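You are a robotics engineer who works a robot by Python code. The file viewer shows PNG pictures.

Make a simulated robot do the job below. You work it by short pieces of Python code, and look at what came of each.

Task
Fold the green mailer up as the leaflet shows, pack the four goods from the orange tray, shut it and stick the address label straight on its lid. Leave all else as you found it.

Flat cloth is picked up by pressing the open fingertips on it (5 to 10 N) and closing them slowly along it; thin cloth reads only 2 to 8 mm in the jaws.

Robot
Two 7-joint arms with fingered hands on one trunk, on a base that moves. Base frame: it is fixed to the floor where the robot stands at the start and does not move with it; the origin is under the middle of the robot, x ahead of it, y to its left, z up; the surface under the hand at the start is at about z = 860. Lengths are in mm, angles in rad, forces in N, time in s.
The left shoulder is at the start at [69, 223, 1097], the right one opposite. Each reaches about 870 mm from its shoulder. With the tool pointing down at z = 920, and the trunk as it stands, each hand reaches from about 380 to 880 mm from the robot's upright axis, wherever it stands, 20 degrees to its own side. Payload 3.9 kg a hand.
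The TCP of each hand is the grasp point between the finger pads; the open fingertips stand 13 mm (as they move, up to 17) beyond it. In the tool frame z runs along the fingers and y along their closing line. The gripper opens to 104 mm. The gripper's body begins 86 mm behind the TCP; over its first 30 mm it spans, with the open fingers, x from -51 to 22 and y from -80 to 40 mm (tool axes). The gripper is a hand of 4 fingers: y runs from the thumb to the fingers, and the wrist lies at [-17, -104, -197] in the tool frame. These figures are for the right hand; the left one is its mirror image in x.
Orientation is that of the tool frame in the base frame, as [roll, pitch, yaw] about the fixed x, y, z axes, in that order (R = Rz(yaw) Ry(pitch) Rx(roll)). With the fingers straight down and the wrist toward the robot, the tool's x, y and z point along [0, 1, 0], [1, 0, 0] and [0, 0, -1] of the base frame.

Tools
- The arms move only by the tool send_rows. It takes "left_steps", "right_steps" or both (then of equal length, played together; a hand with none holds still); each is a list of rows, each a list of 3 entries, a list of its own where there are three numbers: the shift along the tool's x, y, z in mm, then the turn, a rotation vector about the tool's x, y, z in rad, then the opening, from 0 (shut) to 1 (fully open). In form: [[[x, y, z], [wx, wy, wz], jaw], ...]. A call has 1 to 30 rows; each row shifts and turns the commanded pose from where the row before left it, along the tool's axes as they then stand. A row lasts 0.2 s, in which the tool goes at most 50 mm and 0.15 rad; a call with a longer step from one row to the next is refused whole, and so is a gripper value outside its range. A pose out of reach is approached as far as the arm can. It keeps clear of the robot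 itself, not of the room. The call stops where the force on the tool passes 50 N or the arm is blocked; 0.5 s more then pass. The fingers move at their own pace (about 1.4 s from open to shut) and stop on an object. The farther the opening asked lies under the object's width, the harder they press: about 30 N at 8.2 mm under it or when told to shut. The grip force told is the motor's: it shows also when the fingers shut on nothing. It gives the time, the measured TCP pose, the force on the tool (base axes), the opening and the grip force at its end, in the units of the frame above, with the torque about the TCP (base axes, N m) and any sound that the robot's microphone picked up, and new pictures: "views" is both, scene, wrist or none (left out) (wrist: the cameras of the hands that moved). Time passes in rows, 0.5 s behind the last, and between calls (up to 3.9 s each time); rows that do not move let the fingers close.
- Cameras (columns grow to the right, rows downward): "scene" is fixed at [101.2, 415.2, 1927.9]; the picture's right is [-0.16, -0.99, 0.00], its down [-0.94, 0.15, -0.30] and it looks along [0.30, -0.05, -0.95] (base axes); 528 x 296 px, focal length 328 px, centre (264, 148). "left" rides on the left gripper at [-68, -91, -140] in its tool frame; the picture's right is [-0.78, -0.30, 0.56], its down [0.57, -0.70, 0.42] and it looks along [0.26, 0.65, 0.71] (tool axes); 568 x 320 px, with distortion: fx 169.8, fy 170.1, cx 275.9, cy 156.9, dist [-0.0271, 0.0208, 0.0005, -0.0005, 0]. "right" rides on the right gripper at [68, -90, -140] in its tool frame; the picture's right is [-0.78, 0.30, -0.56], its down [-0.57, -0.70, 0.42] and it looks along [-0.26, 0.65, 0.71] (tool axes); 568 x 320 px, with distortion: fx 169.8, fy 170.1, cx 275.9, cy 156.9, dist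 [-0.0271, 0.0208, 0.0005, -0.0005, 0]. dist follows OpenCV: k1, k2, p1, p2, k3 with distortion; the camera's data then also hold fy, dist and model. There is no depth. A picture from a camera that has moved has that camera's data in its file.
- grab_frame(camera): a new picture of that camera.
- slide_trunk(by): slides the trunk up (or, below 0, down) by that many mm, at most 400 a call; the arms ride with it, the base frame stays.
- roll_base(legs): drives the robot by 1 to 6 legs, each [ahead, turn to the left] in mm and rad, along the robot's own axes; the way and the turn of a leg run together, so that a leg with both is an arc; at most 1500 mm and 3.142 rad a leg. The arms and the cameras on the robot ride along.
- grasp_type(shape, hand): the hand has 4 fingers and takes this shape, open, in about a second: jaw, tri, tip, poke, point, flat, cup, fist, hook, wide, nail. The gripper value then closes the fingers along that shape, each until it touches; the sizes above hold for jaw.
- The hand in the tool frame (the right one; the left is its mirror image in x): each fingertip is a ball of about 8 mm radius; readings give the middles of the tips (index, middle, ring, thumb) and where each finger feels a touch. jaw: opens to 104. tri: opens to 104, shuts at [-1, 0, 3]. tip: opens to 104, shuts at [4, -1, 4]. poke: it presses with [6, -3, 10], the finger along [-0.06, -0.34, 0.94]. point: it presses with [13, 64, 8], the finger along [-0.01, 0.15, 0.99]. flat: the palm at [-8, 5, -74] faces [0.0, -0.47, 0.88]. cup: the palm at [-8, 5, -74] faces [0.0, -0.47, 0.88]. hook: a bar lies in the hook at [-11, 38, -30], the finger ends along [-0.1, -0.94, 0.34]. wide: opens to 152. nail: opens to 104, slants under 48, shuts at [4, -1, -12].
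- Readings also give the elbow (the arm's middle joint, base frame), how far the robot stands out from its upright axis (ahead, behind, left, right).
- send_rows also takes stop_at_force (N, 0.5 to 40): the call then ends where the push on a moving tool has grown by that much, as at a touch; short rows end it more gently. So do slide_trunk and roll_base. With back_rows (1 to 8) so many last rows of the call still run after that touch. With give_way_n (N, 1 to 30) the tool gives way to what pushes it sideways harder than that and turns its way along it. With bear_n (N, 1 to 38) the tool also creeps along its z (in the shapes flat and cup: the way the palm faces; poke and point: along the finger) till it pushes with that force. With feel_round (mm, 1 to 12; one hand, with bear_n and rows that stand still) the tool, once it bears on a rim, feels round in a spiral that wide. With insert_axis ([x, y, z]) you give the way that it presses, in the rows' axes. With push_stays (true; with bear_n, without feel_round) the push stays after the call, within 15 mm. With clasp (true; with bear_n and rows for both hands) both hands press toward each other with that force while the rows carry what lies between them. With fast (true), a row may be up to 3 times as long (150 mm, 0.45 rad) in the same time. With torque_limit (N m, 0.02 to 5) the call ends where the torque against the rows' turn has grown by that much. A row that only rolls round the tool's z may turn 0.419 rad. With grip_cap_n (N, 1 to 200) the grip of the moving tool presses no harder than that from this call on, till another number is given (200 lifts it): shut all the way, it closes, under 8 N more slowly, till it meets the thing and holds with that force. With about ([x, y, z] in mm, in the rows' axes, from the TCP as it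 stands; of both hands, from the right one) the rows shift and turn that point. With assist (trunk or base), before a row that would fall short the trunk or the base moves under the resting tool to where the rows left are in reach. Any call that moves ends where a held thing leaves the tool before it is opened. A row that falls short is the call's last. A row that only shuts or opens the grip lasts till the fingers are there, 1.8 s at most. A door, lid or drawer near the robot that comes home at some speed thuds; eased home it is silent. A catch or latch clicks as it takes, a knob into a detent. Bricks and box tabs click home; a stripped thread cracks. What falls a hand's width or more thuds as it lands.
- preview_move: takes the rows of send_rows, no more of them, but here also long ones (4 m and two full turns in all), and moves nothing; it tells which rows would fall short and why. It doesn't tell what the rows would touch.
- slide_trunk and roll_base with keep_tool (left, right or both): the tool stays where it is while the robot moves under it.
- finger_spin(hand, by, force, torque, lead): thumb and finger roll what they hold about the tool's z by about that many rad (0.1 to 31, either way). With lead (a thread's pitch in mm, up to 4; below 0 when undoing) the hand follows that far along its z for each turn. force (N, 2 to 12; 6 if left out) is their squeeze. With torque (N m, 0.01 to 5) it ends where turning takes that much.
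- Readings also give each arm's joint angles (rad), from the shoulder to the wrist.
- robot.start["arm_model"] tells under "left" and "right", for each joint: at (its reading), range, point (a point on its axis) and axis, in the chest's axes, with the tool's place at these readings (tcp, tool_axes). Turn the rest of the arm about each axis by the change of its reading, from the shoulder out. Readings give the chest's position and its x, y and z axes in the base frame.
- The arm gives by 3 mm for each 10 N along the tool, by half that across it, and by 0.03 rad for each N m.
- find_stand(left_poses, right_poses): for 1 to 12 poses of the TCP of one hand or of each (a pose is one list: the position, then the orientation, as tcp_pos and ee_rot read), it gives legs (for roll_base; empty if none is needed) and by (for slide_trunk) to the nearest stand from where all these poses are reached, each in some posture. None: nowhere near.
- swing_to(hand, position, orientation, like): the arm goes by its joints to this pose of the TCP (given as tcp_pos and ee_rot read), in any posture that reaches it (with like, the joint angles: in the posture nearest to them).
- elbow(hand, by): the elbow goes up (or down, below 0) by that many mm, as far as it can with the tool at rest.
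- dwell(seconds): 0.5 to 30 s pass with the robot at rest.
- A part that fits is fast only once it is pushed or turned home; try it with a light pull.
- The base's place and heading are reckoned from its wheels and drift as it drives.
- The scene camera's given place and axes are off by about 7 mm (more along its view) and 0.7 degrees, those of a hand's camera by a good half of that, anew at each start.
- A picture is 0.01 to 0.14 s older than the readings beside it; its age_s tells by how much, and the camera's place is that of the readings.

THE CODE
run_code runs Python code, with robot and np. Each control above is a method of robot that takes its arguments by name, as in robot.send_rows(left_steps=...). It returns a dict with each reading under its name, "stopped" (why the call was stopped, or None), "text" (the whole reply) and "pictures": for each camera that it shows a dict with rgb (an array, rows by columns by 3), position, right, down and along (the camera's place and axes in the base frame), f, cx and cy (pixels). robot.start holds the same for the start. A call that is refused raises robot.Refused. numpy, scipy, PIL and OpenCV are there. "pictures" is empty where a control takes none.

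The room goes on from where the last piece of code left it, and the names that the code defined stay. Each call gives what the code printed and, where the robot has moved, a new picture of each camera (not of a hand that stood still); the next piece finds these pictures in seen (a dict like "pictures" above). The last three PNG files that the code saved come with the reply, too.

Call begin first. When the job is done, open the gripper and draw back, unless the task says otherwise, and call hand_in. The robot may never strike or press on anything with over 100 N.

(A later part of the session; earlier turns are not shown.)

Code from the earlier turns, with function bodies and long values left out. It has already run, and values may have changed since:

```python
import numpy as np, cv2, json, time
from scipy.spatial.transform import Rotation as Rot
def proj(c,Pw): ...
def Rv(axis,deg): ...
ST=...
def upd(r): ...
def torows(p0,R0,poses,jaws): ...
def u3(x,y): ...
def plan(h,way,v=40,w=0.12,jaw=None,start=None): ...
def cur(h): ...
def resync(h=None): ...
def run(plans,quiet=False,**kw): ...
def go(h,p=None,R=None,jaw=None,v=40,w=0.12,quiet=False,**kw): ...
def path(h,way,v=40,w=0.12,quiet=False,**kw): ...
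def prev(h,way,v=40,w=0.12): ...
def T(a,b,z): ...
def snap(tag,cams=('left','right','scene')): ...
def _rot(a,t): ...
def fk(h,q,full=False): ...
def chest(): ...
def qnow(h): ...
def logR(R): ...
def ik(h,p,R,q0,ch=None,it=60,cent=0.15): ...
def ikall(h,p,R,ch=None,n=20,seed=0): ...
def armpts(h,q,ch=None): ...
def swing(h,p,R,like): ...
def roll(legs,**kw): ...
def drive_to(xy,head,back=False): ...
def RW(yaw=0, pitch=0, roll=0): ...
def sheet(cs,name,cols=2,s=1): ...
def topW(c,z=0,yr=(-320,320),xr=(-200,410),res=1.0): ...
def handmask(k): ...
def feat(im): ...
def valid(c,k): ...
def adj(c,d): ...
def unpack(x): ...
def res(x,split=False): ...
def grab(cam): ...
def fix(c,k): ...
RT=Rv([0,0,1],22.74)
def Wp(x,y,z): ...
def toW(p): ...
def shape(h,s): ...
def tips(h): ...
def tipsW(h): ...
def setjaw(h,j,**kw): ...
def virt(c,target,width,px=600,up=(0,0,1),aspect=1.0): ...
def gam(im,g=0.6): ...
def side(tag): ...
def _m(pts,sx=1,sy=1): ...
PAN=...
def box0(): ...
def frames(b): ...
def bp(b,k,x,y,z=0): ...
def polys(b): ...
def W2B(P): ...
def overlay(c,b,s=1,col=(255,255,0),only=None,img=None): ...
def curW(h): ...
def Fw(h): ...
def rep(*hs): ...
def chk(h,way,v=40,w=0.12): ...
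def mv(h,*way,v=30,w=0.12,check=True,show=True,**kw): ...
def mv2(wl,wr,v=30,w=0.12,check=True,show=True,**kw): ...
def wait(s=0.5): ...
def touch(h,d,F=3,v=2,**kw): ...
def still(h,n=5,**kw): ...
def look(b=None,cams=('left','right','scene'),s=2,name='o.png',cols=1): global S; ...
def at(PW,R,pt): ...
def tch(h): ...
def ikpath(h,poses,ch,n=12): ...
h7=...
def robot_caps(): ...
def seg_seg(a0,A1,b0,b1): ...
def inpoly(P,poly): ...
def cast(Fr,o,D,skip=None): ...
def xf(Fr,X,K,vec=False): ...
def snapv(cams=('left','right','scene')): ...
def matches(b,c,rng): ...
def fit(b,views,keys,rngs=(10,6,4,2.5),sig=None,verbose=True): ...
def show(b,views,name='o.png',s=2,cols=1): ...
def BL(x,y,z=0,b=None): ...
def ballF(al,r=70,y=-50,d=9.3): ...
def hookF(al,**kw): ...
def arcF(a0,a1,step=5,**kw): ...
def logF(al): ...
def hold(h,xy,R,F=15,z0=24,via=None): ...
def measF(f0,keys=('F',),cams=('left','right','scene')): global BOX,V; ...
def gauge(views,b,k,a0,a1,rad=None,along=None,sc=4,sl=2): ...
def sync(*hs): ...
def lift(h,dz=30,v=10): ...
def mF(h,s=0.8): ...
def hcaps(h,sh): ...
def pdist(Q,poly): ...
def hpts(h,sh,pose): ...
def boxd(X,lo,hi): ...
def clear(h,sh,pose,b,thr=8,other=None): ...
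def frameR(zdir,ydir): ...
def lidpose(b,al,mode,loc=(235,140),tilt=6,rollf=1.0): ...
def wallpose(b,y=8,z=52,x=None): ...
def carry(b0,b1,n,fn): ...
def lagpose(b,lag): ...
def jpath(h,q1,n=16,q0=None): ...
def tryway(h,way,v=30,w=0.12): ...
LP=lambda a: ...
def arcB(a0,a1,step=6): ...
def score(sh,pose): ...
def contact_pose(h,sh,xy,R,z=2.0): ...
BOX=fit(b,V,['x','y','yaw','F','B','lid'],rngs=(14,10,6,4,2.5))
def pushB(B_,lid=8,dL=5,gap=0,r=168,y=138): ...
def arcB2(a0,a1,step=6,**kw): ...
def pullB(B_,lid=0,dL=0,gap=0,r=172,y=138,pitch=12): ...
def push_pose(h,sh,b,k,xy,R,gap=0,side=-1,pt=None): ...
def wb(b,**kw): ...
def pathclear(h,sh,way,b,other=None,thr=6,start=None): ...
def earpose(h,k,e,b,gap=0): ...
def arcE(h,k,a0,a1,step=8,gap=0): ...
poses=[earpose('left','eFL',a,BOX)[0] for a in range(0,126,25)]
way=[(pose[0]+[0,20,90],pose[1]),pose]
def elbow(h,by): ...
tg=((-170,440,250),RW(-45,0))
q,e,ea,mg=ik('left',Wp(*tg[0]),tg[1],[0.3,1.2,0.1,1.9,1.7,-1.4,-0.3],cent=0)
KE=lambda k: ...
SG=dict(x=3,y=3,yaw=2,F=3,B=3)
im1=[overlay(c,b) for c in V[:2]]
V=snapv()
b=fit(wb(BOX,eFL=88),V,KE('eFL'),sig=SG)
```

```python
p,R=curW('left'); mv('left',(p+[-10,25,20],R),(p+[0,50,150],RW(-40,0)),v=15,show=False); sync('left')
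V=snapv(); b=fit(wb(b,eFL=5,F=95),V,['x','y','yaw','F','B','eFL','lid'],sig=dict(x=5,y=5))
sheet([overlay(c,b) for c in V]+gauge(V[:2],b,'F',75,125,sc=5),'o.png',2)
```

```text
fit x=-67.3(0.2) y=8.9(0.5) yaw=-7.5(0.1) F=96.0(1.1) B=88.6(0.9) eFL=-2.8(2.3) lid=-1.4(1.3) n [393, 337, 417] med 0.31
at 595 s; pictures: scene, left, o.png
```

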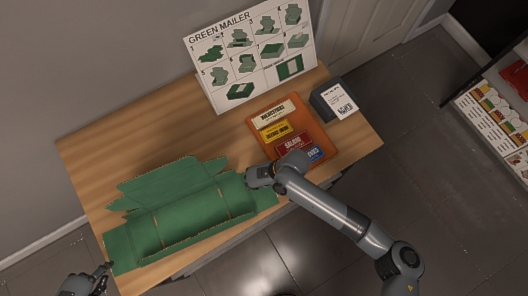

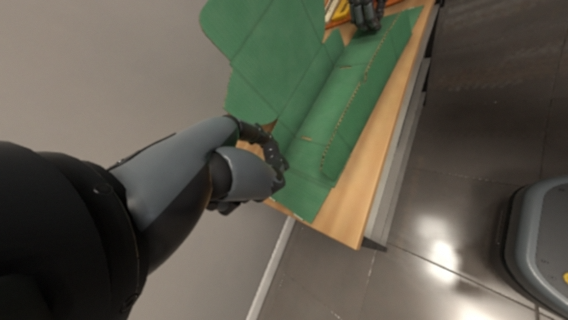

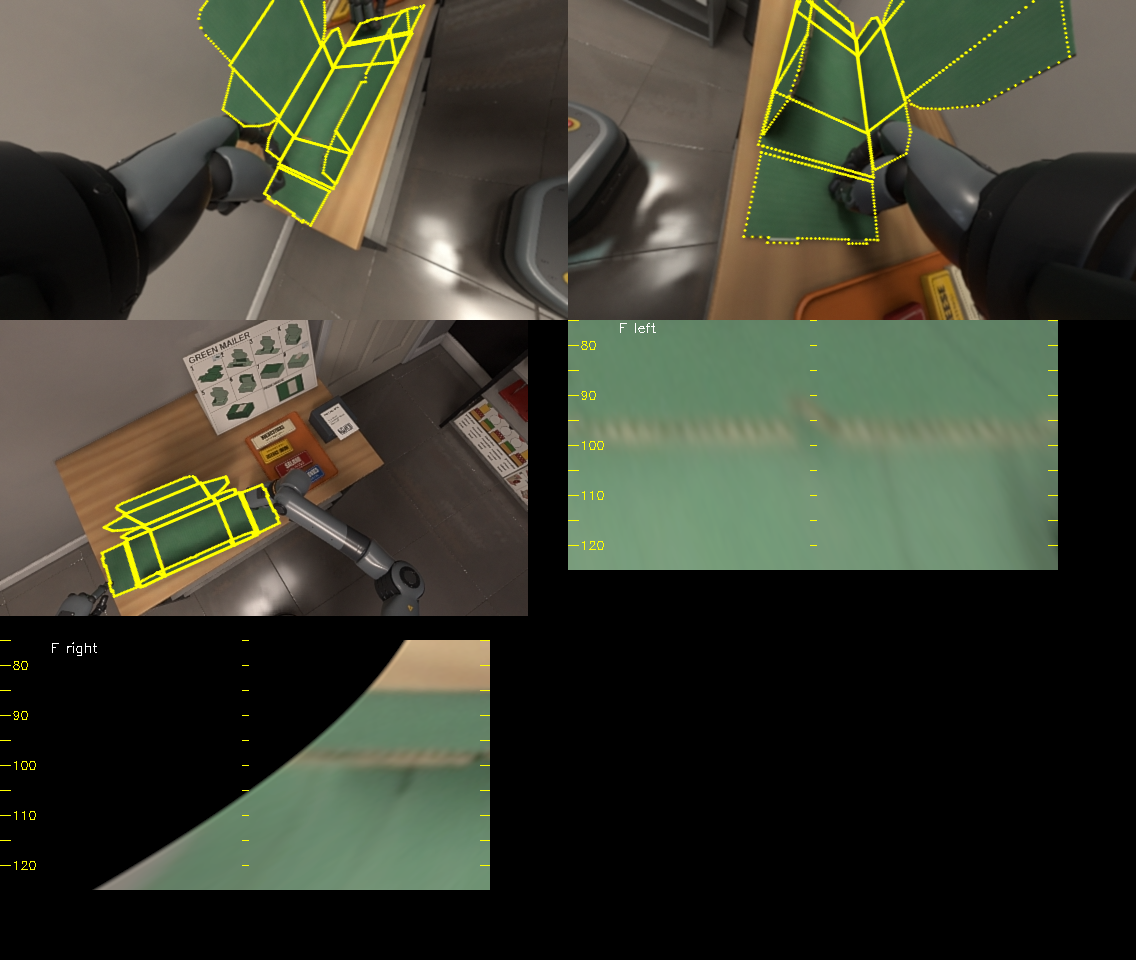

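```python
BOX.update(x=b['x'],y=b['y'],yaw=b['yaw'],F=98,B=87.5)
def contact_pose(h,sh,xy,R,z=2.0):
    nm,P_,r=hcaps(h,sh); X=P_@(RT.T@R).T; i=(X[:,2]-r).argmin()
    return np.r_[xy[:2],z+r[i]-X[i,2]],R
def holdpose(h,x,y,yaw,pitch,b=None):
    b=b or BOX; return contact_pose(h,'jaw0',BL(x,y,0,b),RW(b['yaw']+yaw,pitch))
for x in (-28,-32,-36):
    print(x,[clear('right','jaw0',holdpose('right',x,25,10,pt),wb(BOX,F=f),thr=20).get('F') for pt,f in ((-16,98),(0,86),(4,86),(8,86))], holdpose('right',x,25,10,-16)[0][2],clear('right','jaw0',holdpose('right',x,25,10,-16),BOX,thr=20))
HR=('right','jaw0',holdpose('right',-32,25,10,4))
for a in (0,60,100,125): print(a,clear('left','point',*earpose('left','eFL',a,wb(BOX,F=86)),thr=10,other=HR),clear(*HR,wb(BOX,F=86,eFL=a),thr=12).get('eFL'))
```

```text
-28 [(11.2, 'th1'), (11.6, 'th1'), (7.7, 'th1'), (2.8, 'th1')] 15.798870918655272 {'base': (-0.2, 'idx3'), 'F': (11.2, 'th1'), 'table': (3.0, 'idx3')}
-32 [(7.3, 'th1'), (7.6, 'th1'), (3.8, 'th1'), (-1.1, 'th1')] 15.798870918655272 {'base': (-0.2, 'idx3'), 'F': (7.3, 'th1'), 'table': (3.0, 'idx3')}
-36 [(3.3, 'th1'), (3.6, 'th1'), (-0.2, 'th1'), (-5.1, 'th1')] 15.798870918655272 {'base': (-0.2, 'idx3'), 'F': (3.3, 'th1'), 'table': (3.0, 'idx3')}
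0 {'eFL': (0.0, 'idx2')} None
60 {'eFL': (0.0, 'idx3')} None
100 {'eFL': (0.0, 'idx3')} None
125 {'eFL': (-0.0, 'idx3')} None
at 595 s; pictures: none, as the robot has not moved
```

```python
def place(h,x,y,yaw,pitch,F=18,hi=140,thr=3):
    p,R=holdpose(h,x,y,yaw,pitch)
    way=[(p+[0,0,hi],R),(p+[0,0,8],R)]
    pc=pathclear(h,'jaw0',way,BOX,thr=thr)
    if pc: print('CLEAR?',pc); raise RuntimeError('not clear')
    mv(h,way[0],v=25,show=False); sync(h); mv(h,way[1],v=15,show=False)
    run({h:plan(h,[(Wp(*(p-[0,0,10])),R)],1.5)},quiet=True,stop_at_force=3)
    still(h,5,bear_n=F,push_stays=True)
def lean(h,dpitch,F=18):
    resync(h); p,R=curW(h); c=p+RT.T@R@np.array([0,0,12.])
    R2=R@Rot.from_rotvec([-np.radians(dpitch),0,0]).as_matrix()
    mv(h,at(c,R2,[0,0,12.]),w=0.03,bear_n=F,push_stays=True,check=False)
print(np.allclose(RW(10,0)@Rot.from_rotvec([-np.radians(7),0,0]).as_matrix(),RW(10,7)))
lift('right',130,20)
mv('left',((-170,300,200),RW(-45,0)),show=False)
place('right',-34,25,10,-12)
lean('right',18)
wait(); V=snapv(); b=fit(wb(BOX,F=88),V,['x','y','yaw','F','B'],sig=dict(x=5,y=5))
sheet([overlay(c,b) for c in V[:2]]+gauge(V[:2],b,'F',70,110,sc=5),'o.png',2)
```

```text
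True
!! right off by 18.9 mm 0.018 rad [ -1.8  -2.1 -18.7]
CLEAR? {'F': (0.4, 'th1', [-98.0, 38.0, 31.0])}
Traceback (most recent call last):
  File "code88", line 17, in <module>
    place('right',-34,25,10,-12)
    ~~~~~^^^^^^^^^^^^^^^^^^^^^^^
  File "code88", line 6, in place
    if pc: print('CLEAR?',pc); raise RuntimeError('not clear')
                               ^^^^^^^^^^^^^^^^^^^^^^^^^^^^^^^
RuntimeError: not clear
at 599 s; pictures: scene, right, left
```

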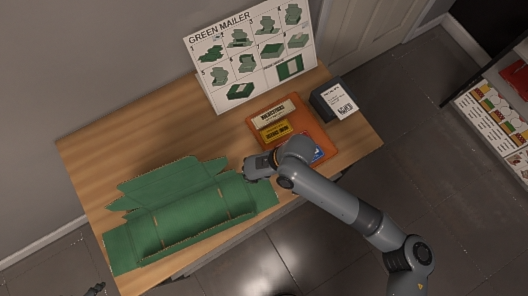

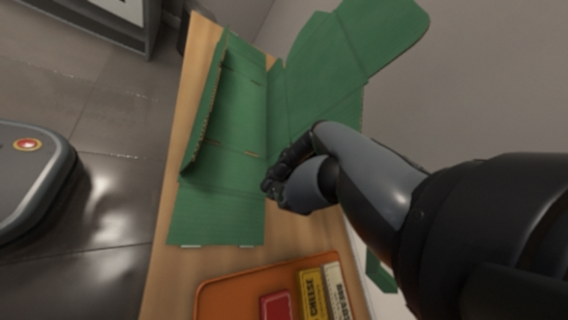

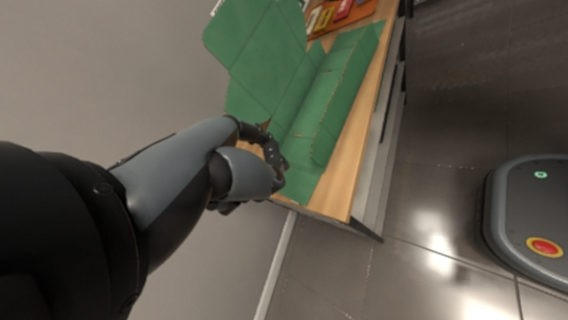

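```python
def place(h,x,y,yaw,pitch,F=18,hi=130,thr=2.5,dx=0,dy=0):
    p,R=holdpose(h,x,y,yaw,pitch); d=Rv([0,0,1],BOX['yaw'])@[dx,dy,0]
    way=[(p+[0,0,hi]+d,R),(p+[0,0,22]+d,R),(p+[0,0,7],R)]
    pc=pathclear(h,'jaw0',way,BOX,thr=thr)
    if pc: print('CLEAR?',pc); raise RuntimeError('not clear')
    mv(h,way[0],v=25,show=False); sync(h); mv(h,*way[1:],v=12,show=False)
    run({h:plan(h,[(Wp(*(p-[0,0,10])),R)],1.5)},quiet=True,stop_at_force=3)
    still(h,5,bear_n=F,push_stays=True)
def lift(h,dz=30,v=10):
    resync(h); p,R=curW(h); ex=max(0,Fw(h)[2]-1)*0.62
    s,poses,jaws=plan(h,[(Wp(*(p+[0,0,dz+ex])),R)],v)
    r=upd(robot.send_rows(**{h+'_steps':torows(s[0],s[1],poses,jaws)})); wait(0.5); resync(h)
    if r['stopped']: print(r['stopped'])
    return r
place('right',-33,25,10,-12,dx=12)
lean('right',18)
wait(); V=snapv(); b=fit(wb(BOX,F=88),V,['x','y','yaw','F','B'],sig=dict(x=5,y=5))
sheet([overlay(c,b) for c in V[:2]]+gauge(V[:2],b,'F',70,110,sc=5),'o.png',2)
```

```text
CLEAR? {'F': (2.1, 'th1', [-97.0, 38.0, 22.0])}
Traceback (most recent call last):
  File "code89", line 16, in <module>
    place('right',-33,25,10,-12,dx=12)
    ~~~~~^^^^^^^^^^^^^^^^^^^^^^^^^^^^^
  File "code89", line 6, in place
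    if pc: print('CLEAR?',pc); raise RuntimeError('not clear')
                               ^^^^^^^^^^^^^^^^^^^^^^^^^^^^^^^
RuntimeError: not clear
at 599 s; pictures: none, as the robot has not moved
```

```python
place('right',-33,25,10,-12,dx=12,thr=1.5)
lean('right',18)
wait(); V=snapv(); b=fit(wb(BOX,F=88),V,['x','y','yaw','F','B'],sig=dict(x=5,y=5))
sheet([overlay(c,b) for c in V[:2]]+gauge(V[:2],b,'F',70,110,sc=5),'o.png',2)
```

```text
right W [-97.3  38.   14.9] F [ 3.  -0.5 17.9] M [ 0.07 -0.12 -0.05] op 0.0 g 30.0 q [ 1.02  0.4  -1.12  1.46  0.68 -1.34  1.12]
right W [-101.3   39.1   14.5] F [ 3.1 -1.9 18. ] M [-0.09 -0.06  0.03] op 0.0 g 29.1 q [ 0.9   0.48 -1.22  1.64  0.26 -1.25  1.33]
  >> right_touch: [-, -, -, [7.0, -36.7, -70.4]]
fit x=-66.7(0.2) y=9.2(0.7) yaw=-7.4(0.1) F=83.6(0.9) B=87.9(0.2) n [238, 244, 400] med 0.32
at 613 s; pictures: scene, right, o.png
```

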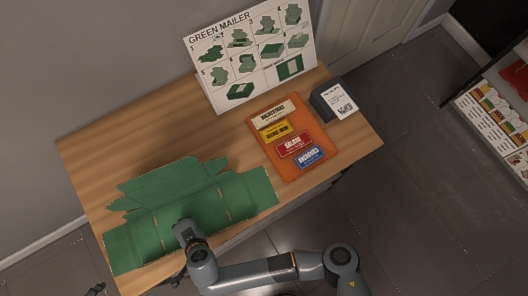

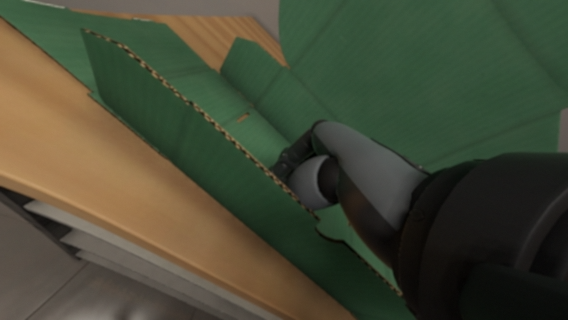

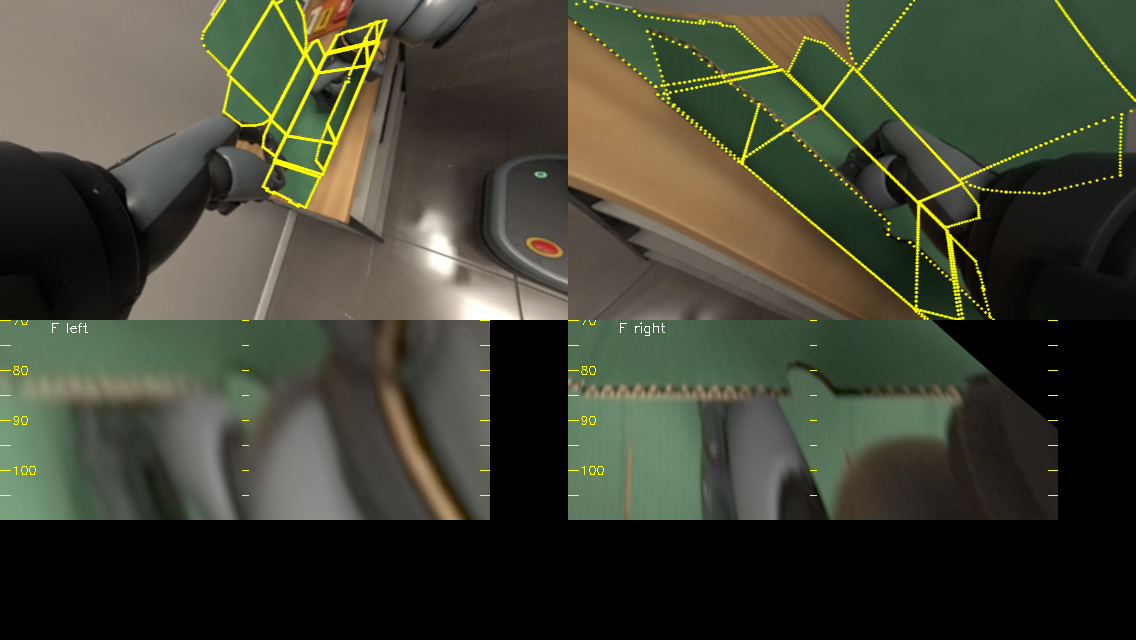

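```python
BOX.update(x=b['x'],y=b['y'],yaw=b['yaw'],F=84.3,B=87.7)
HR=('right','jaw0',curW('right'))
pose,_=earpose('left','eFL',0,BOX,gap=8)
way=[(pose[0]+[0,20,90],pose[1]),pose]; print(pathclear('left','point',way,BOX,HR))
mv('left',way[0],v=25,show=False); sync('left'); mv('left',way[1],v=12,show=False)
arcE('left','eFL',0,50); print(mF('left').round(1),tch('left'))
V=snapv(); b=fit(wb(BOX,eFL=48),V,KE('eFL'),sig=SG); show(b,V[:2],s=1,cols=2)
```

```text
{}
[-0.   0.4 -0.2] [[-9.4, 69.6, 2.3], None, None, None]
fit x=-67.1(0.3) y=9.0(0.7) yaw=-7.4(0.1) F=82.4(0.7) B=87.9(0.2) eFL=46.9(1.9) n [277, 228, 348] med 0.40
at 621 s; pictures: scene, left, o.png
```

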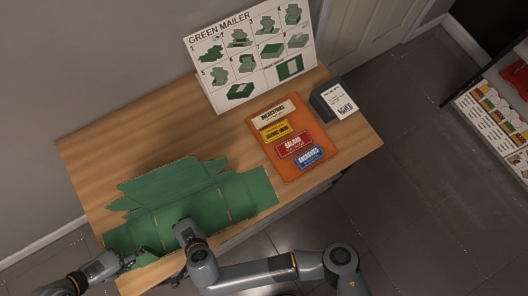

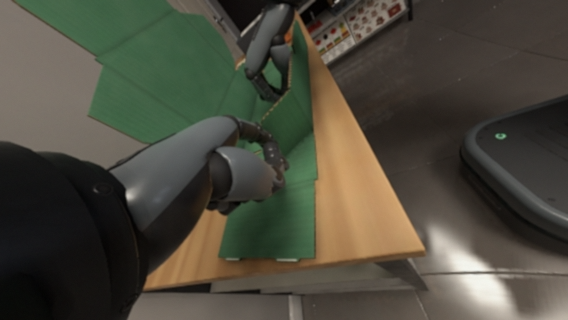

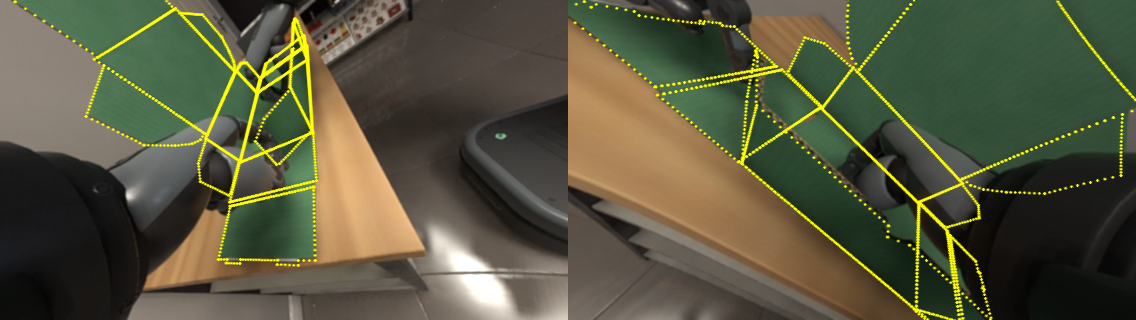

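```python
def eargauge(views,b,k,a0=60,a1=135,sc=4,sl=4):
    par=PAN[k][0]; s=1 if k[2]=='L' else -1; sx=1 if k[1]=='B' else -1
    R,T_=frames(b)[par]; A,L=np.meshgrid(np.radians(np.arange(a0,a1,1/sc)),np.arange(8,76,1/sl),indexing='ij')
    hx=np.interp(L,[0,47.5,72.5],[153,149,136])
    X=np.stack([sx*hx,s*(114.5+L*np.cos(A)),L*np.sin(A)],-1); out=[]
    for c in views:
        m=np.nan_to_num(proj(c,W2B(X@R.T+T_)),nan=-100).astype(np.float32)
        im=gam(cv2.remap(c['rgb'],m[...,0],m[...,1],cv2.INTER_CUBIC),0.65).copy()
        for a in range(int(np.ceil(a0/5)*5),int(a1),5):
            v=int((a-a0)*sc); cv2.line(im,(0,v),(10,v),(255,255,0)); cv2.line(im,(im.shape[1]-10,v),(im.shape[1],v),(255,255,0)); cv2.line(im,(im.shape[1]*2//3-3,v),(im.shape[1]*2//3+3,v),(255,255,0))
            if a%10==0: cv2.putText(im,str(a),(12,v+4),0,0.4,(255,255,0))
        cv2.putText(im,k+' '+c['name'],(50,12),0,0.45,(255,255,255)); out.append(im)
    return out
arcE('left','eFL',50,126); print(mF('left').round(1),tch('left'))
V=snapv(); b=fit(wb(BOX,eFL=122),V,KE('eFL'),sig=SG); g1=eargauge(V[1:2],wb(b,F=84.3),'eFL')
arcE('left','eFL',126,68); print(mF('left',1).round(1),tch('left'))
V=snapv(); b=fit(wb(BOX,eFL=88),V,KE('eFL'),sig=SG)
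sheet([overlay(c,b) for c in V[:2]]+[np.hstack(g1+eargauge(V[1:2],wb(b,F=84.3),'eFL'))],'o.png',2)
```

```text
[0.4 1.4 0. ] [[-17.7, 69.3, 6.2], None, None, None]
fit x=-66.9(0.3) y=9.7(0.7) yaw=-7.3(0.1) F=82.3(0.7) B=88.2(0.3) eFL=122.0(1.8) n [138, 183, 390] med 0.45
[ 0.   0.  -0.2] None
fit x=-68.0(0.5) y=9.0(0.7) yaw=-7.6(0.1) F=82.2(0.9) B=88.0(0.3) eFL=83.0(1.1) n [296, 216, 377] med 0.61
at 627 s; pictures: scene, left, o.png
```

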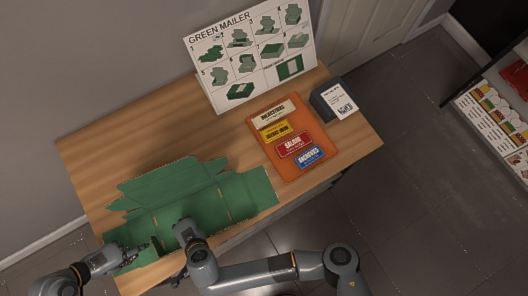

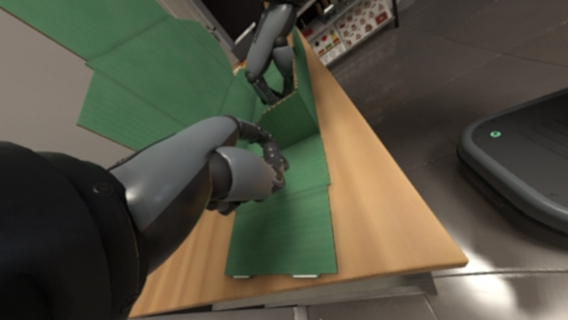

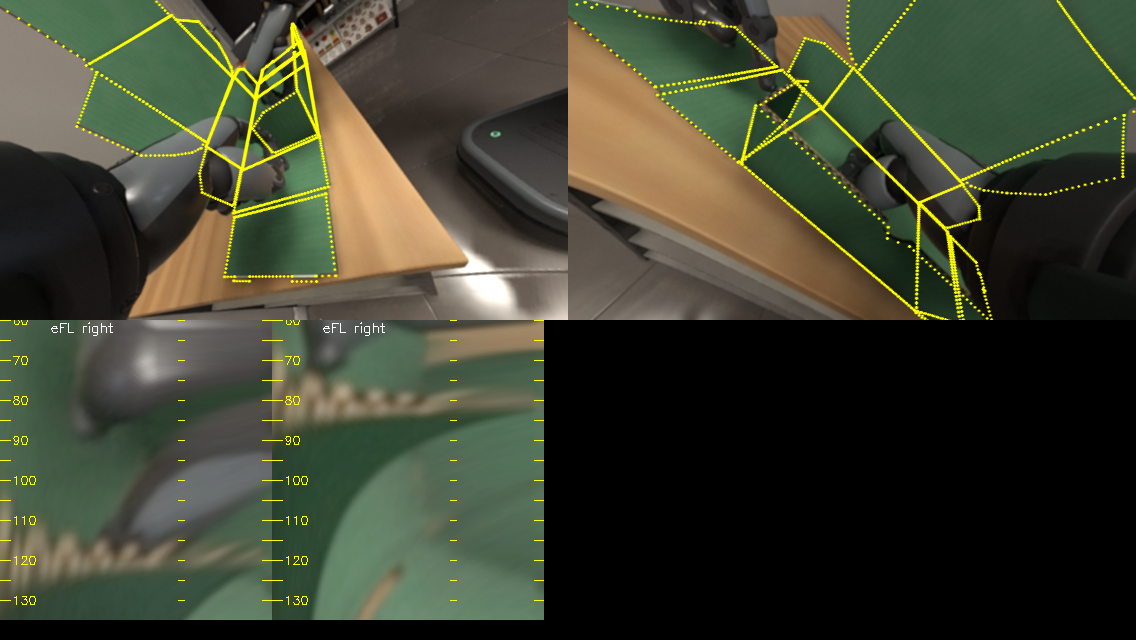

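```python
print(clear('left','point',*earpose('left','eFL',135,BOX),thr=10,other=HR),clear(*HR,wb(BOX,eFL=130),thr=15))
arcE('left','eFL',68,135); print(mF('left').round(1),tch('left'))
V=snapv(('right',)); g1=eargauge(V,BOX,'eFL',70,140)
arcE('left','eFL',135,72); wait(1)
V=snapv(('right',))
sheet([np.hstack(g1+eargauge(V,BOX,'eFL',70,140))],'o.png',1)
```

```text
{'eFL': (0.0, 'idx3')} {'base': (0.7, 'idx3'), 'F': (-3.7, 'th1'), 'table': (3.9, 'idx3')}
[0.3 1.1 0.4] [[-17.9, 69.2, 5.8], None, None, None]
at 633 s; pictures: scene, left, o.png
```

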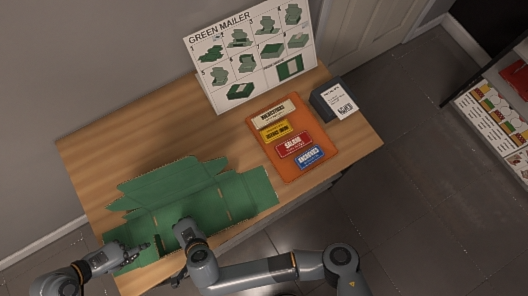

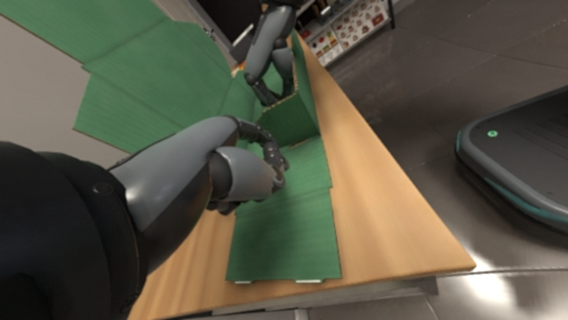

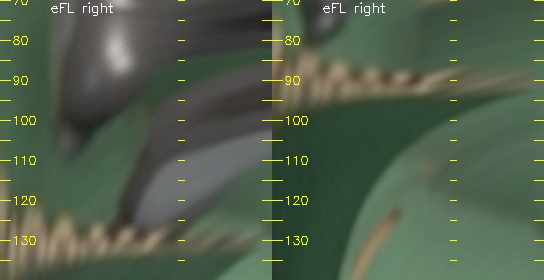

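```python
BOX['eFL']=90.5
p,R=curW('left'); mv('left',(p+[-5,25,10],R),(p+[0,60,150],RW(-40,0)),v=15,show=False)
shape('left','jaw'); setjaw('left',0,grip_cap_n=30)
lean('right',-14,F=8); lift('right',8); p,R=curW('right')
way=[(p+[10,0,20],R),(p+[10,0,140],R),((-150,-300,200),RW(40,0))]; print(pathclear('right','jaw0',way,wb(BOX,F=88)))
mv('right',*way,v=20,show=False); shape('right','point'); sync()
V=snapv(); b=fit(wb(BOX,F=88),V,['x','y','yaw','F','B'],sig=dict(x=5,y=5))
BOX.update(x=b['x'],y=b['y'],yaw=b['yaw'],F=88)
sheet([overlay(c,b) for c in V[:2]]+gauge(V[:2],b,'F',75,105,sc=5),'o.png',2)
```

```text
right W [-99.3  39.5  15.4] F [1.7 0.4 7.4] M [ 0.01 -0.08  0.03] op 0.0 g 29.4 q [ 0.98  0.42 -1.13  1.52  0.58 -1.34  1.16]
{}
fit x=-68.3(0.3) y=7.9(0.6) yaw=-7.3(0.1) F=96.6(0.9) B=87.5(0.2) n [465, 516, 400] med 0.45
at 652 s; pictures: scene, right, left, o.png
```

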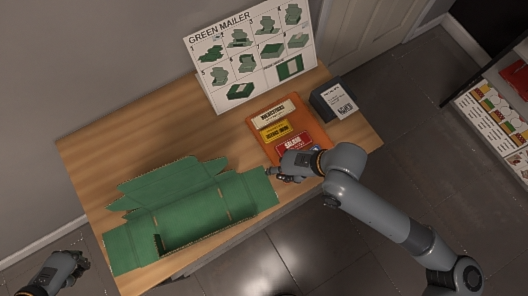

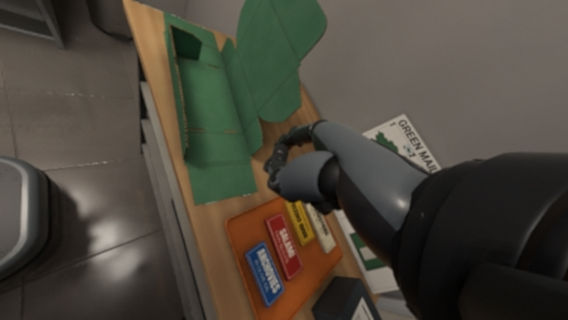

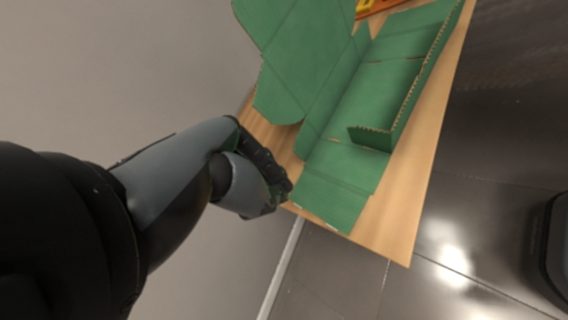

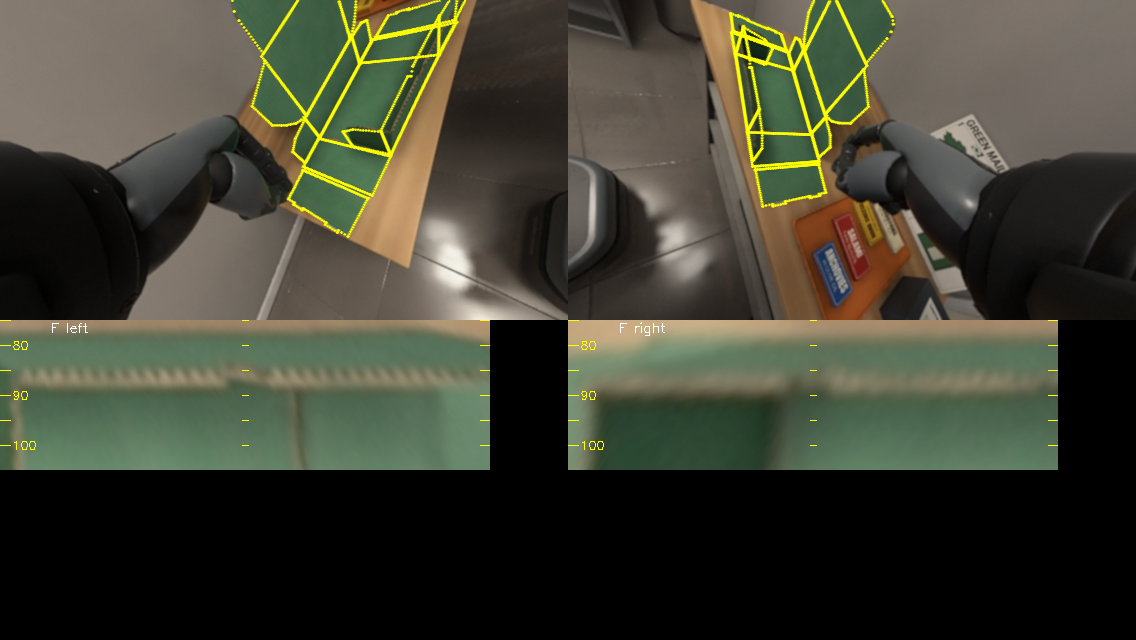

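```python
h7=h7.replace("def xf(","""EH=np.array([any(inpoly((e[1]+e[3]*0.8)[None],PAN[k2][3])[0] for k2 in PAN if k2!=e[0] and (PAN[k2][0]==e[0] or PAN[e[0]][0]==k2)) for e in EP])
def xf(""")
h7=h7.replace("    Ew=E*np.exp","""    face=(-(Dv[idx]*Nn[idx]).sum(1)>0.25)&~EH[idx]&~sil
    gp=np.pad(pr[0],((0,0),(4,4)),mode='edge'); rdg=(np.minimum(gp[:,:-8],gp[:,8:])-pr[0])[:,2:-2]/0.022
    E=np.where(face[:,None],rdg,E); inner=inner|face
    Ew=E*np.exp""").replace("np.where(sil,1,0.6)","np.where(sil|face,1,0.4)")
exec(h7); open('/workdir/h7.py','w').write(h7)
for f0 in (82,95): b=fit(wb(BOX,F=f0),V,['x','y','yaw','F','B','eFL'],sig=dict(x=5,y=5))
BOX['F']=87
place('left',-31,-25,-10,-8,dx=8)
lean('left',14)
wait(); V=snapv(); b=fit(wb(BOX,F=84),V,['x','y','yaw','F','B'],sig=dict(x=5,y=5))
sheet([overlay(c,b) for c in V[:2]]+gauge(V[:2],b,'F',75,105,sc=5),'o.png',2)
BOX.update(x=b['x'],y=b['y'],yaw=b['yaw'])
pose,_=earpose('right','eFR',0,wb(BOX,F=84),gap=8)
way=[(pose[0]+[0,-20,90],pose[1]),pose]; poses=[earpose('right','eFR',a,BOX)[0] for a in range(0,136,27)]
print(pathclear('right','point',way,BOX),tryway('right',way,20),tryway('right',way+poses[1:],20))
```

```text
fit x=-68.2(0.3) y=7.8(0.6) yaw=-7.4(0.1) F=86.9(0.4) B=87.5(0.2) eFL=92.7(1.9) n [485, 549, 358] med 0.38
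fit x=-68.2(0.3) y=7.8(0.6) yaw=-7.4(0.1) F=86.9(0.4) B=87.5(0.2) eFL=92.7(1.9) n [485, 549, 358] med 0.38
left W [-101.4  -13.9   13.4] F [ 3.1  1.5 18. ] M [-0.15 -0.03  0.01] op 0.0 g 29.7 q [ 0.82  0.4  -0.94  1.56  0.52 -1.33  0.84]
left W [-105.6  -11.4   13.9] F [ 1.4  0.6 18.3] M [-0.01  0.07  0.01] op 0.0 g 29.8 q [ 0.68  0.47 -0.98  1.7   0.22 -1.17  0.97]
  >> left_touch: [-, -, -, [-6.9, -39.0, -69.9]]
fit x=-67.9(0.2) y=8.1(0.7) yaw=-7.5(0.1) F=85.1(0.3) B=87.6(0.2) n [231, 399, 402] med 0.36
{} ok ok
at 665 s; pictures: scene, left, o.png
```

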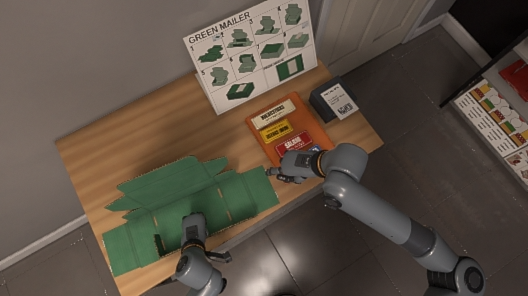

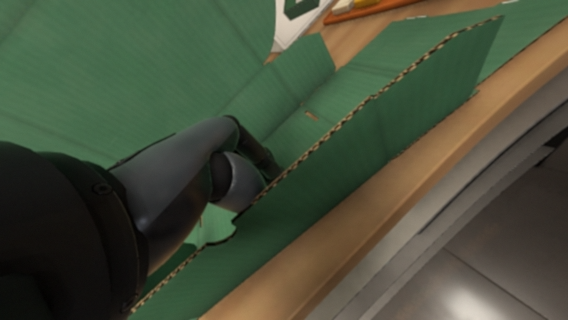

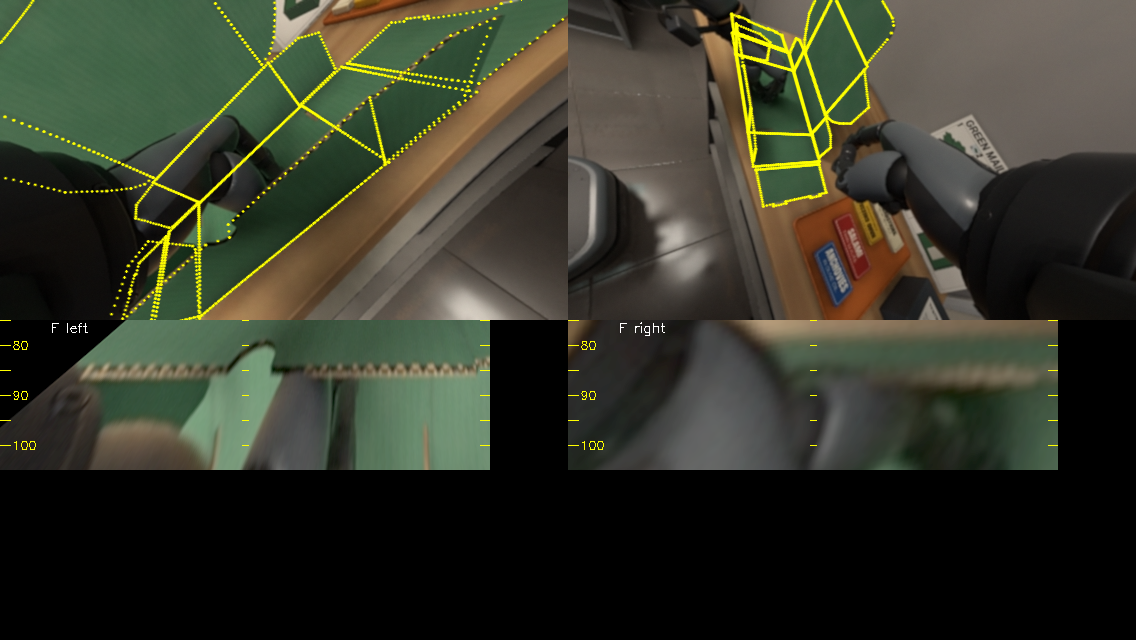

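```python
BOX['F']=85.1
mv('right',way[0],v=25,show=False); sync('right'); mv('right',way[1],v=12,show=False)
arcE('right','eFR',0,50); print(mF('right').round(1),tch('right'))
V=snapv(); b=fit(wb(BOX,eFR=47),V,KE('eFR'),sig=SG)
if abs(b['eFR']-47)<10 and abs(b['F']-85)<4:
    arcE('right','eFR',50,133); print(mF('right').round(1),tch('right'))
    V=snapv(('left',)); g1=eargauge(V,BOX,'eFR',70,140)
    arcE('right','eFR',133,72); wait(1)
    V=snapv(); b=fit(wb(BOX,eFR=88),V,KE('eFR'),sig=SG)
    sheet([overlay(V[0],b),np.hstack(g1+eargauge(V[:1],BOX,'eFR',70,140))],'o.png',2)
```

```text
[ 0.1 -0.2 -1.1] [[9.0, 69.5, 6.1], None, None, None]
fit x=-68.0(0.2) y=7.7(0.5) yaw=-7.5(0.1) F=85.2(0.3) B=87.7(0.2) eFR=49.1(1.5) n [223, 315, 356] med 0.31
[ 1.6  0.4 -0.4] [[17.6, 68.6, 5.7], None, None, None]
fit x=-68.1(0.3) y=6.9(0.7) yaw=-7.4(0.1) F=85.1(0.4) B=87.7(0.2) eFR=92.1(1.4) n [217, 302, 391] med 0.39
at 679 s; pictures: scene, right, o.png
```

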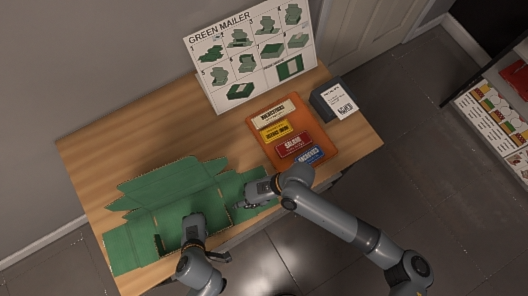

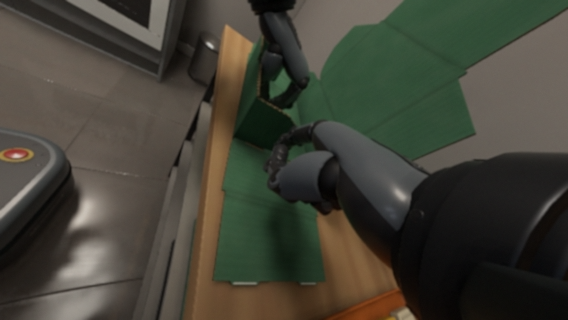

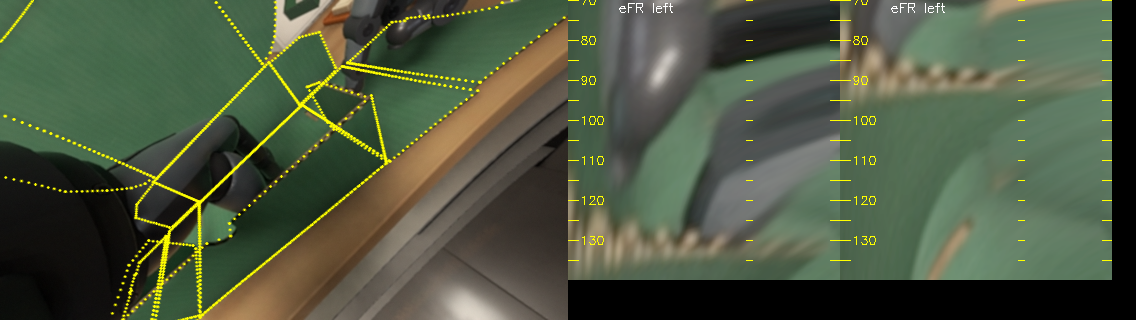

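```python
BOX.update(eFR=91,x=-68.1,y=7.5)
p,R=curW('right'); mv('right',(p+[-5,-25,10],R),(p+[0,-50,150],RW(40,0)),v=15,show=False); shape('right','jaw')
lean('left',-12,F=8); lift('left',8); p,R=curW('left')
way=[(p+[10,0,20],R),(p+[10,0,140],R),((-150,300,220),RW(-35,0))]; print(pathclear('left','jaw0',way,wb(BOX,F=87)))
mv('left',*way,v=20,show=False); sync()
V=snapv(); BOX=fit(wb(BOX,F=87),V,['x','y','yaw','F','B','eFL','eFR'],sig=dict(x=5,y=5))
p,R=lagpose(BOX,4); way=[(p+[0,-20,110],R),(p+[0,0,70],R),(p,R)]; print(pathclear('right','jaw1',way,BOX))
mv('right',*way[:2],show=False); sync('right'); mv('right',way[2],v=12,show=False)
setjaw('right',0,grip_cap_n=16); rep('right')
tgt=wb(BOX,x=-142,y=5,yaw=0)
mv('right',*carry(BOX,tgt,6,lambda b:lagpose(b,6)),v=6,w=0.03)
wait(); V=snapv(); b=fit(tgt,V,['x','y','yaw','F','B'],rngs=(14,10,6,4,2.5)); show(b,V,s=1,cols=2)
```

```text
left W [-103.4  -13.    14.6] F [ 2.8 -1.1  9.2] M [-0.11 -0.05  0.07] op 0.0 g 30.1 q [ 0.8   0.41 -0.93  1.59  0.48 -1.32  0.85]
{}
fit x=-67.7(0.4) y=8.4(0.6) yaw=-7.4(0.1) F=87.5(0.6) B=87.6(0.2) eFL=91.2(1.8) eFR=91.7(1.9) n [545, 544, 371] med 0.38
{}
right W [-145.2   28.3   55.1] F [-0.5 -0.2  0.2] M [-0.02 -0.05  0.08] op 0.0 g 15.7 q [ 0.9   0.52 -1.12  1.83  0.4  -1.52  1.36]
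  >> right_touch: [[7.9, -0.1, 3.8], [-11.0, -1.7, 4.3], [-28.9, -3.0, 0.9], [0.5, -3.5, 1.7]]
right W [-219.    13.6   54. ] F [-0.9  0.   0.7] M [ 0.01 -0.01  0.02] op 0.0 g 15.8 q [ 0.78  0.68 -1.16  2.14  0.35 -1.51  1.32]
  >> right_touch: [[7.8, 0.1, 3.7], [-9.3, -2.2, 3.9], [-28.0, -4.7, 0.8], [-1.3, -4.6, 1.0]]
fit x=-144.9(0.4) y=-0.3(0.5) yaw=-3.9(0.1) F=90.6(0.5) B=89.1(0.2) n [393, 279, 374] med 0.39
at 709 s; pictures: scene, right, left, o.png
```

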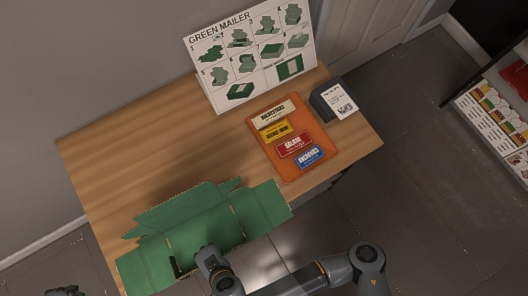

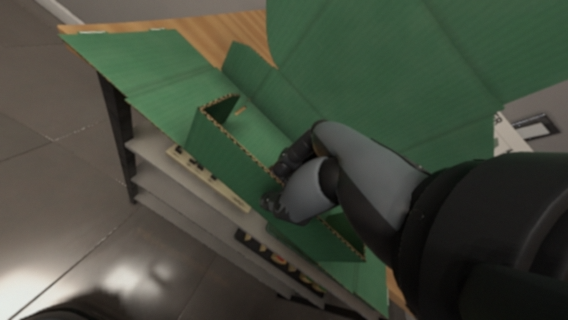

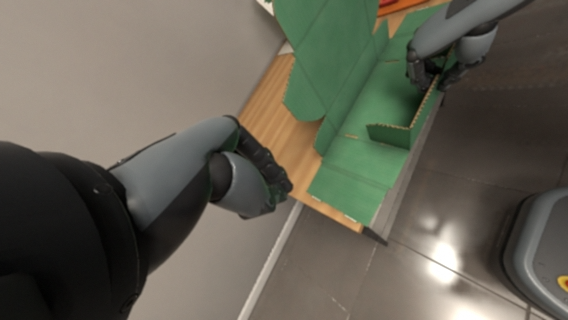

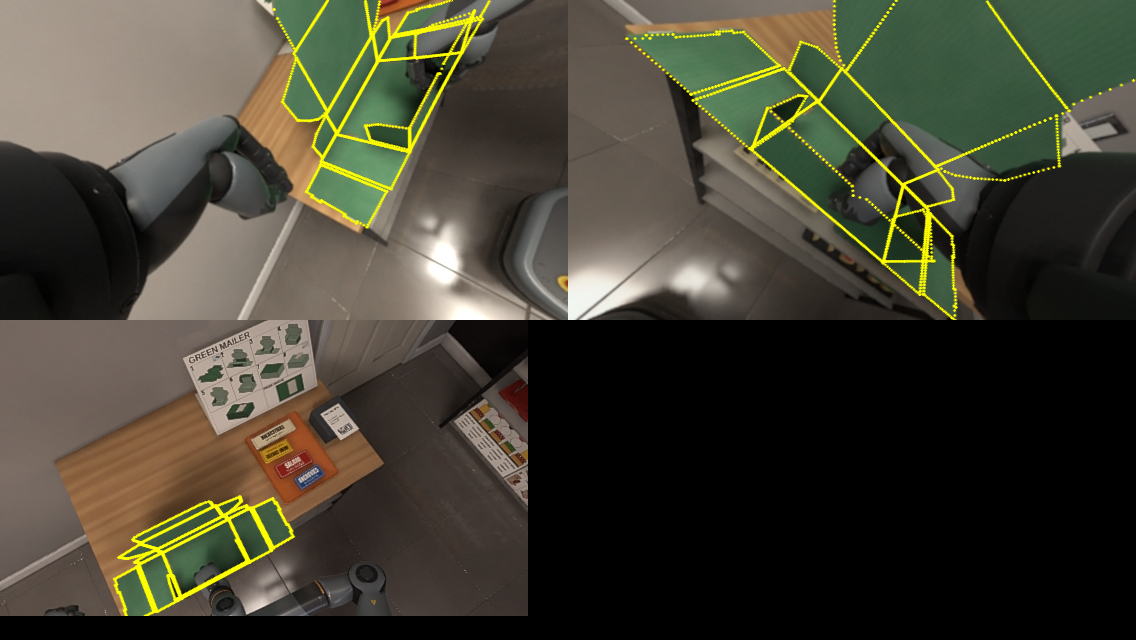

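```python
p,R=curW('right')
mv('right',(p+[-4,-2,0],RW(11.5)),v=3,w=0.02,show=False)
setjaw('right',1.0); lift('right',80,15)
mv2([((-190,290,230),RW(-45))],[((-190,-260,230),RW(45))],show=False); sync()
V=snapv(); BOX=fit(wb(b,x=-149,yaw=0),V,['x','y','yaw','F','B','eFL','eFR'],rngs=(14,10,6,4,2.5))
mv2([((-200,330,230),RW(-45))],[((-200,-300,230),RW(45))],show=False)
roll([[100,0]]); wait(1); V=snapv()
b1=fit(BOX,V[:2],['x','y','yaw','F','B']); b2=fit(BOX,V[2:],['x','y','yaw']); print(toW(chest()[0])); show(b1,V,s=1,cols=2)
```

```text
fit x=-150.4(0.4) y=-1.3(0.6) yaw=-2.2(0.1) F=91.6(0.7) B=89.1(0.2) eFL=91.4(2.1) eFR=92.6(2.7) n [589, 605, 315] med 0.36
None [-248.3, 428.1, 0.353] [609.0, 242.0, 546.0, 575.0]
fit x=-150.0(0.4) y=-1.4(0.7) yaw=-1.9(0.1) F=94.0(0.5) B=89.0(0.2) n [482, 489] med 0.45
fit x=-152.1(0.7) y=-1.5(1.2) yaw=-2.1(0.3) n [358] med 0.22
[-612.645   22.849  346.5  ]
at 727 s; pictures: scene, right, left, o.png
```

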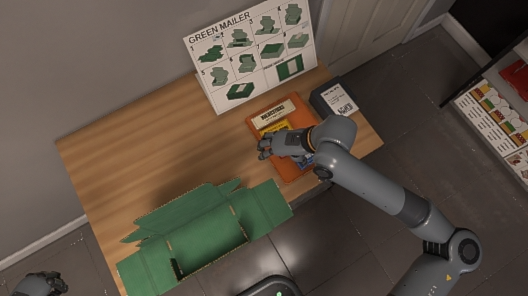

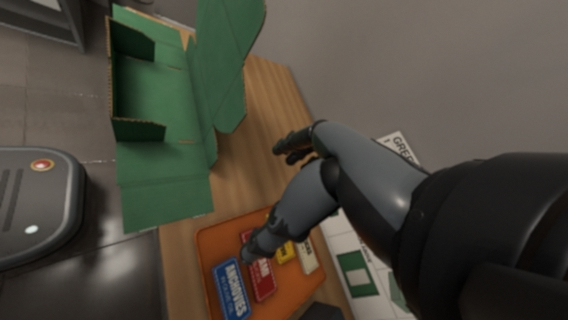

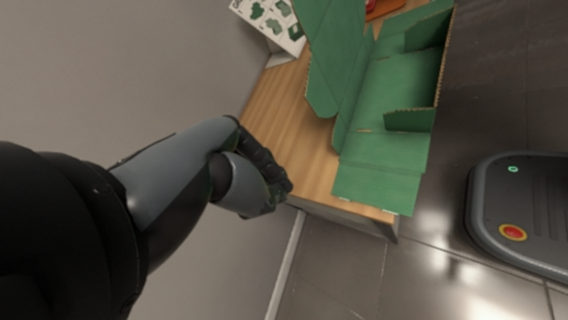

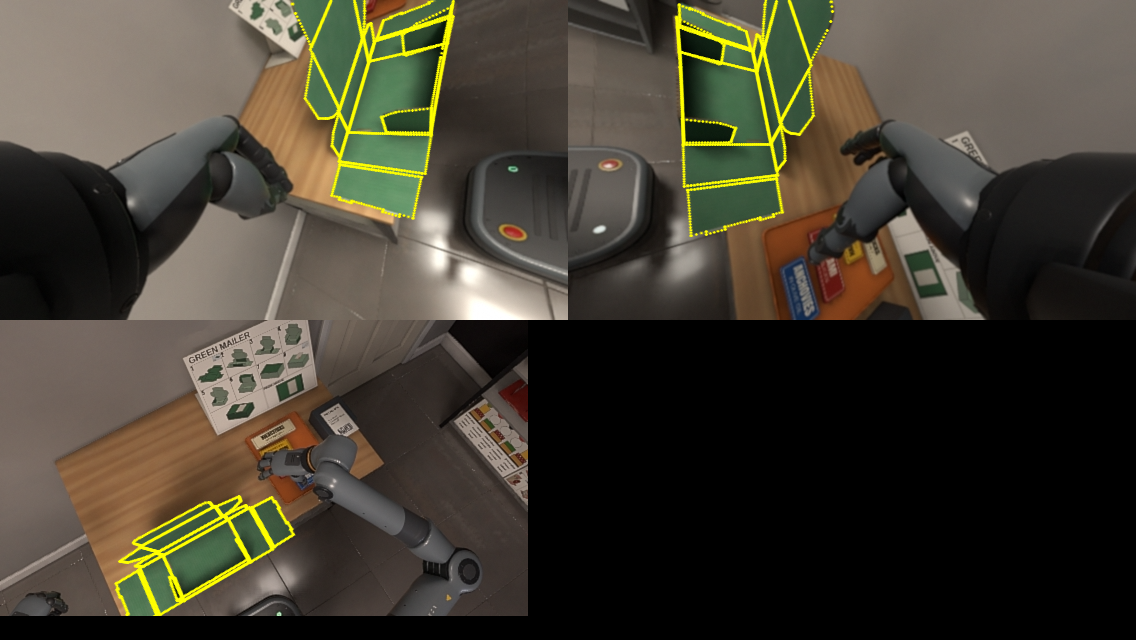

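```python
BOX=wb(b1,F=91.5,x=-150.4)
for x in (20,24,28):
    print(x,[(pt,{k:v for k,v in clear('right','jaw0',holdpose('right',x,10,12,pt),wb(BOX,B=f),thr=12).items() if k not in('base','table')}) for pt,f in ((5,89),(-4,85),(-8,85))])
HR=('right','jaw0',holdpose('right',24,10,12,-6))
poses=[earpose('left','eBL',a,wb(BOX,B=85))[0] for a in range(0,136,27)]
for a in (0,60,100,134): print(a,clear('left','point',*earpose('left','eBL',a,wb(BOX,B=85)),thr=10,other=HR),clear(*HR,wb(BOX,B=85,eBL=a),thr=12).get('eBL'))
pose,_=earpose('left','eBL',0,wb(BOX,B=85),gap=7)
way=[(pose[0]+[0,70,60],pose[1]),(pose[0]+[0,35,15],pose[1]),pose]
print(pathclear('left','point',way,wb(BOX,B=85)),tryway('left',way,20),tryway('left',way+poses[1:],20))
```

```text
20 [(5, {'B': (8.3, 'mid1')}), (-4, {'B': (6.8, 'mid1'), 'lid': (7.0, 'palm2')}), (-8, {'B': (4.1, 'palm1'), 'lid': (1.5, 'palm2')})]
24 [(5, {'B': (4.3, 'mid1'), 'lid': (9.2, 'palm1')}), (-4, {'B': (2.8, 'mid1'), 'lid': (3.0, 'palm2')}), (-8, {'B': (0.9, 'palm1'), 'lid': (-2.5, 'palm2')})]
28 [(5, {'B': (0.3, 'mid1'), 'lid': (5.2, 'palm1')}), (-4, {'B': (-1.2, 'mid1'), 'lid': (-1.0, 'palm2')}), (-8, {'B': (-2.8, 'mid1'), 'lid': (-6.5, 'palm2')})]
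0 {'eBL': (-0.0, 'idx3'), 'table': (7.0, 'th1')} None
60 {'eBL': (-0.0, 'idx3')} None
100 {'eBL': (-0.0, 'idx3')} None
134 {'eBL': (-0.0, 'idx3'), 'dL': (3.4, 'palm2')} None
{} left hand would fall short: row 14 (row 14: joint 6 at its end (1 is at the shoulder); short by 10.0 mm and 0.0 rad; another posture of the arm reaches the last pose; wit left hand would fall short: row 14 (row 14: joint 6 at its end (1 is at the shoulder); short by 10.0 mm and 0.0 rad; another posture of the arm reaches the last pose; wit
at 729 s; pictures: scene
```

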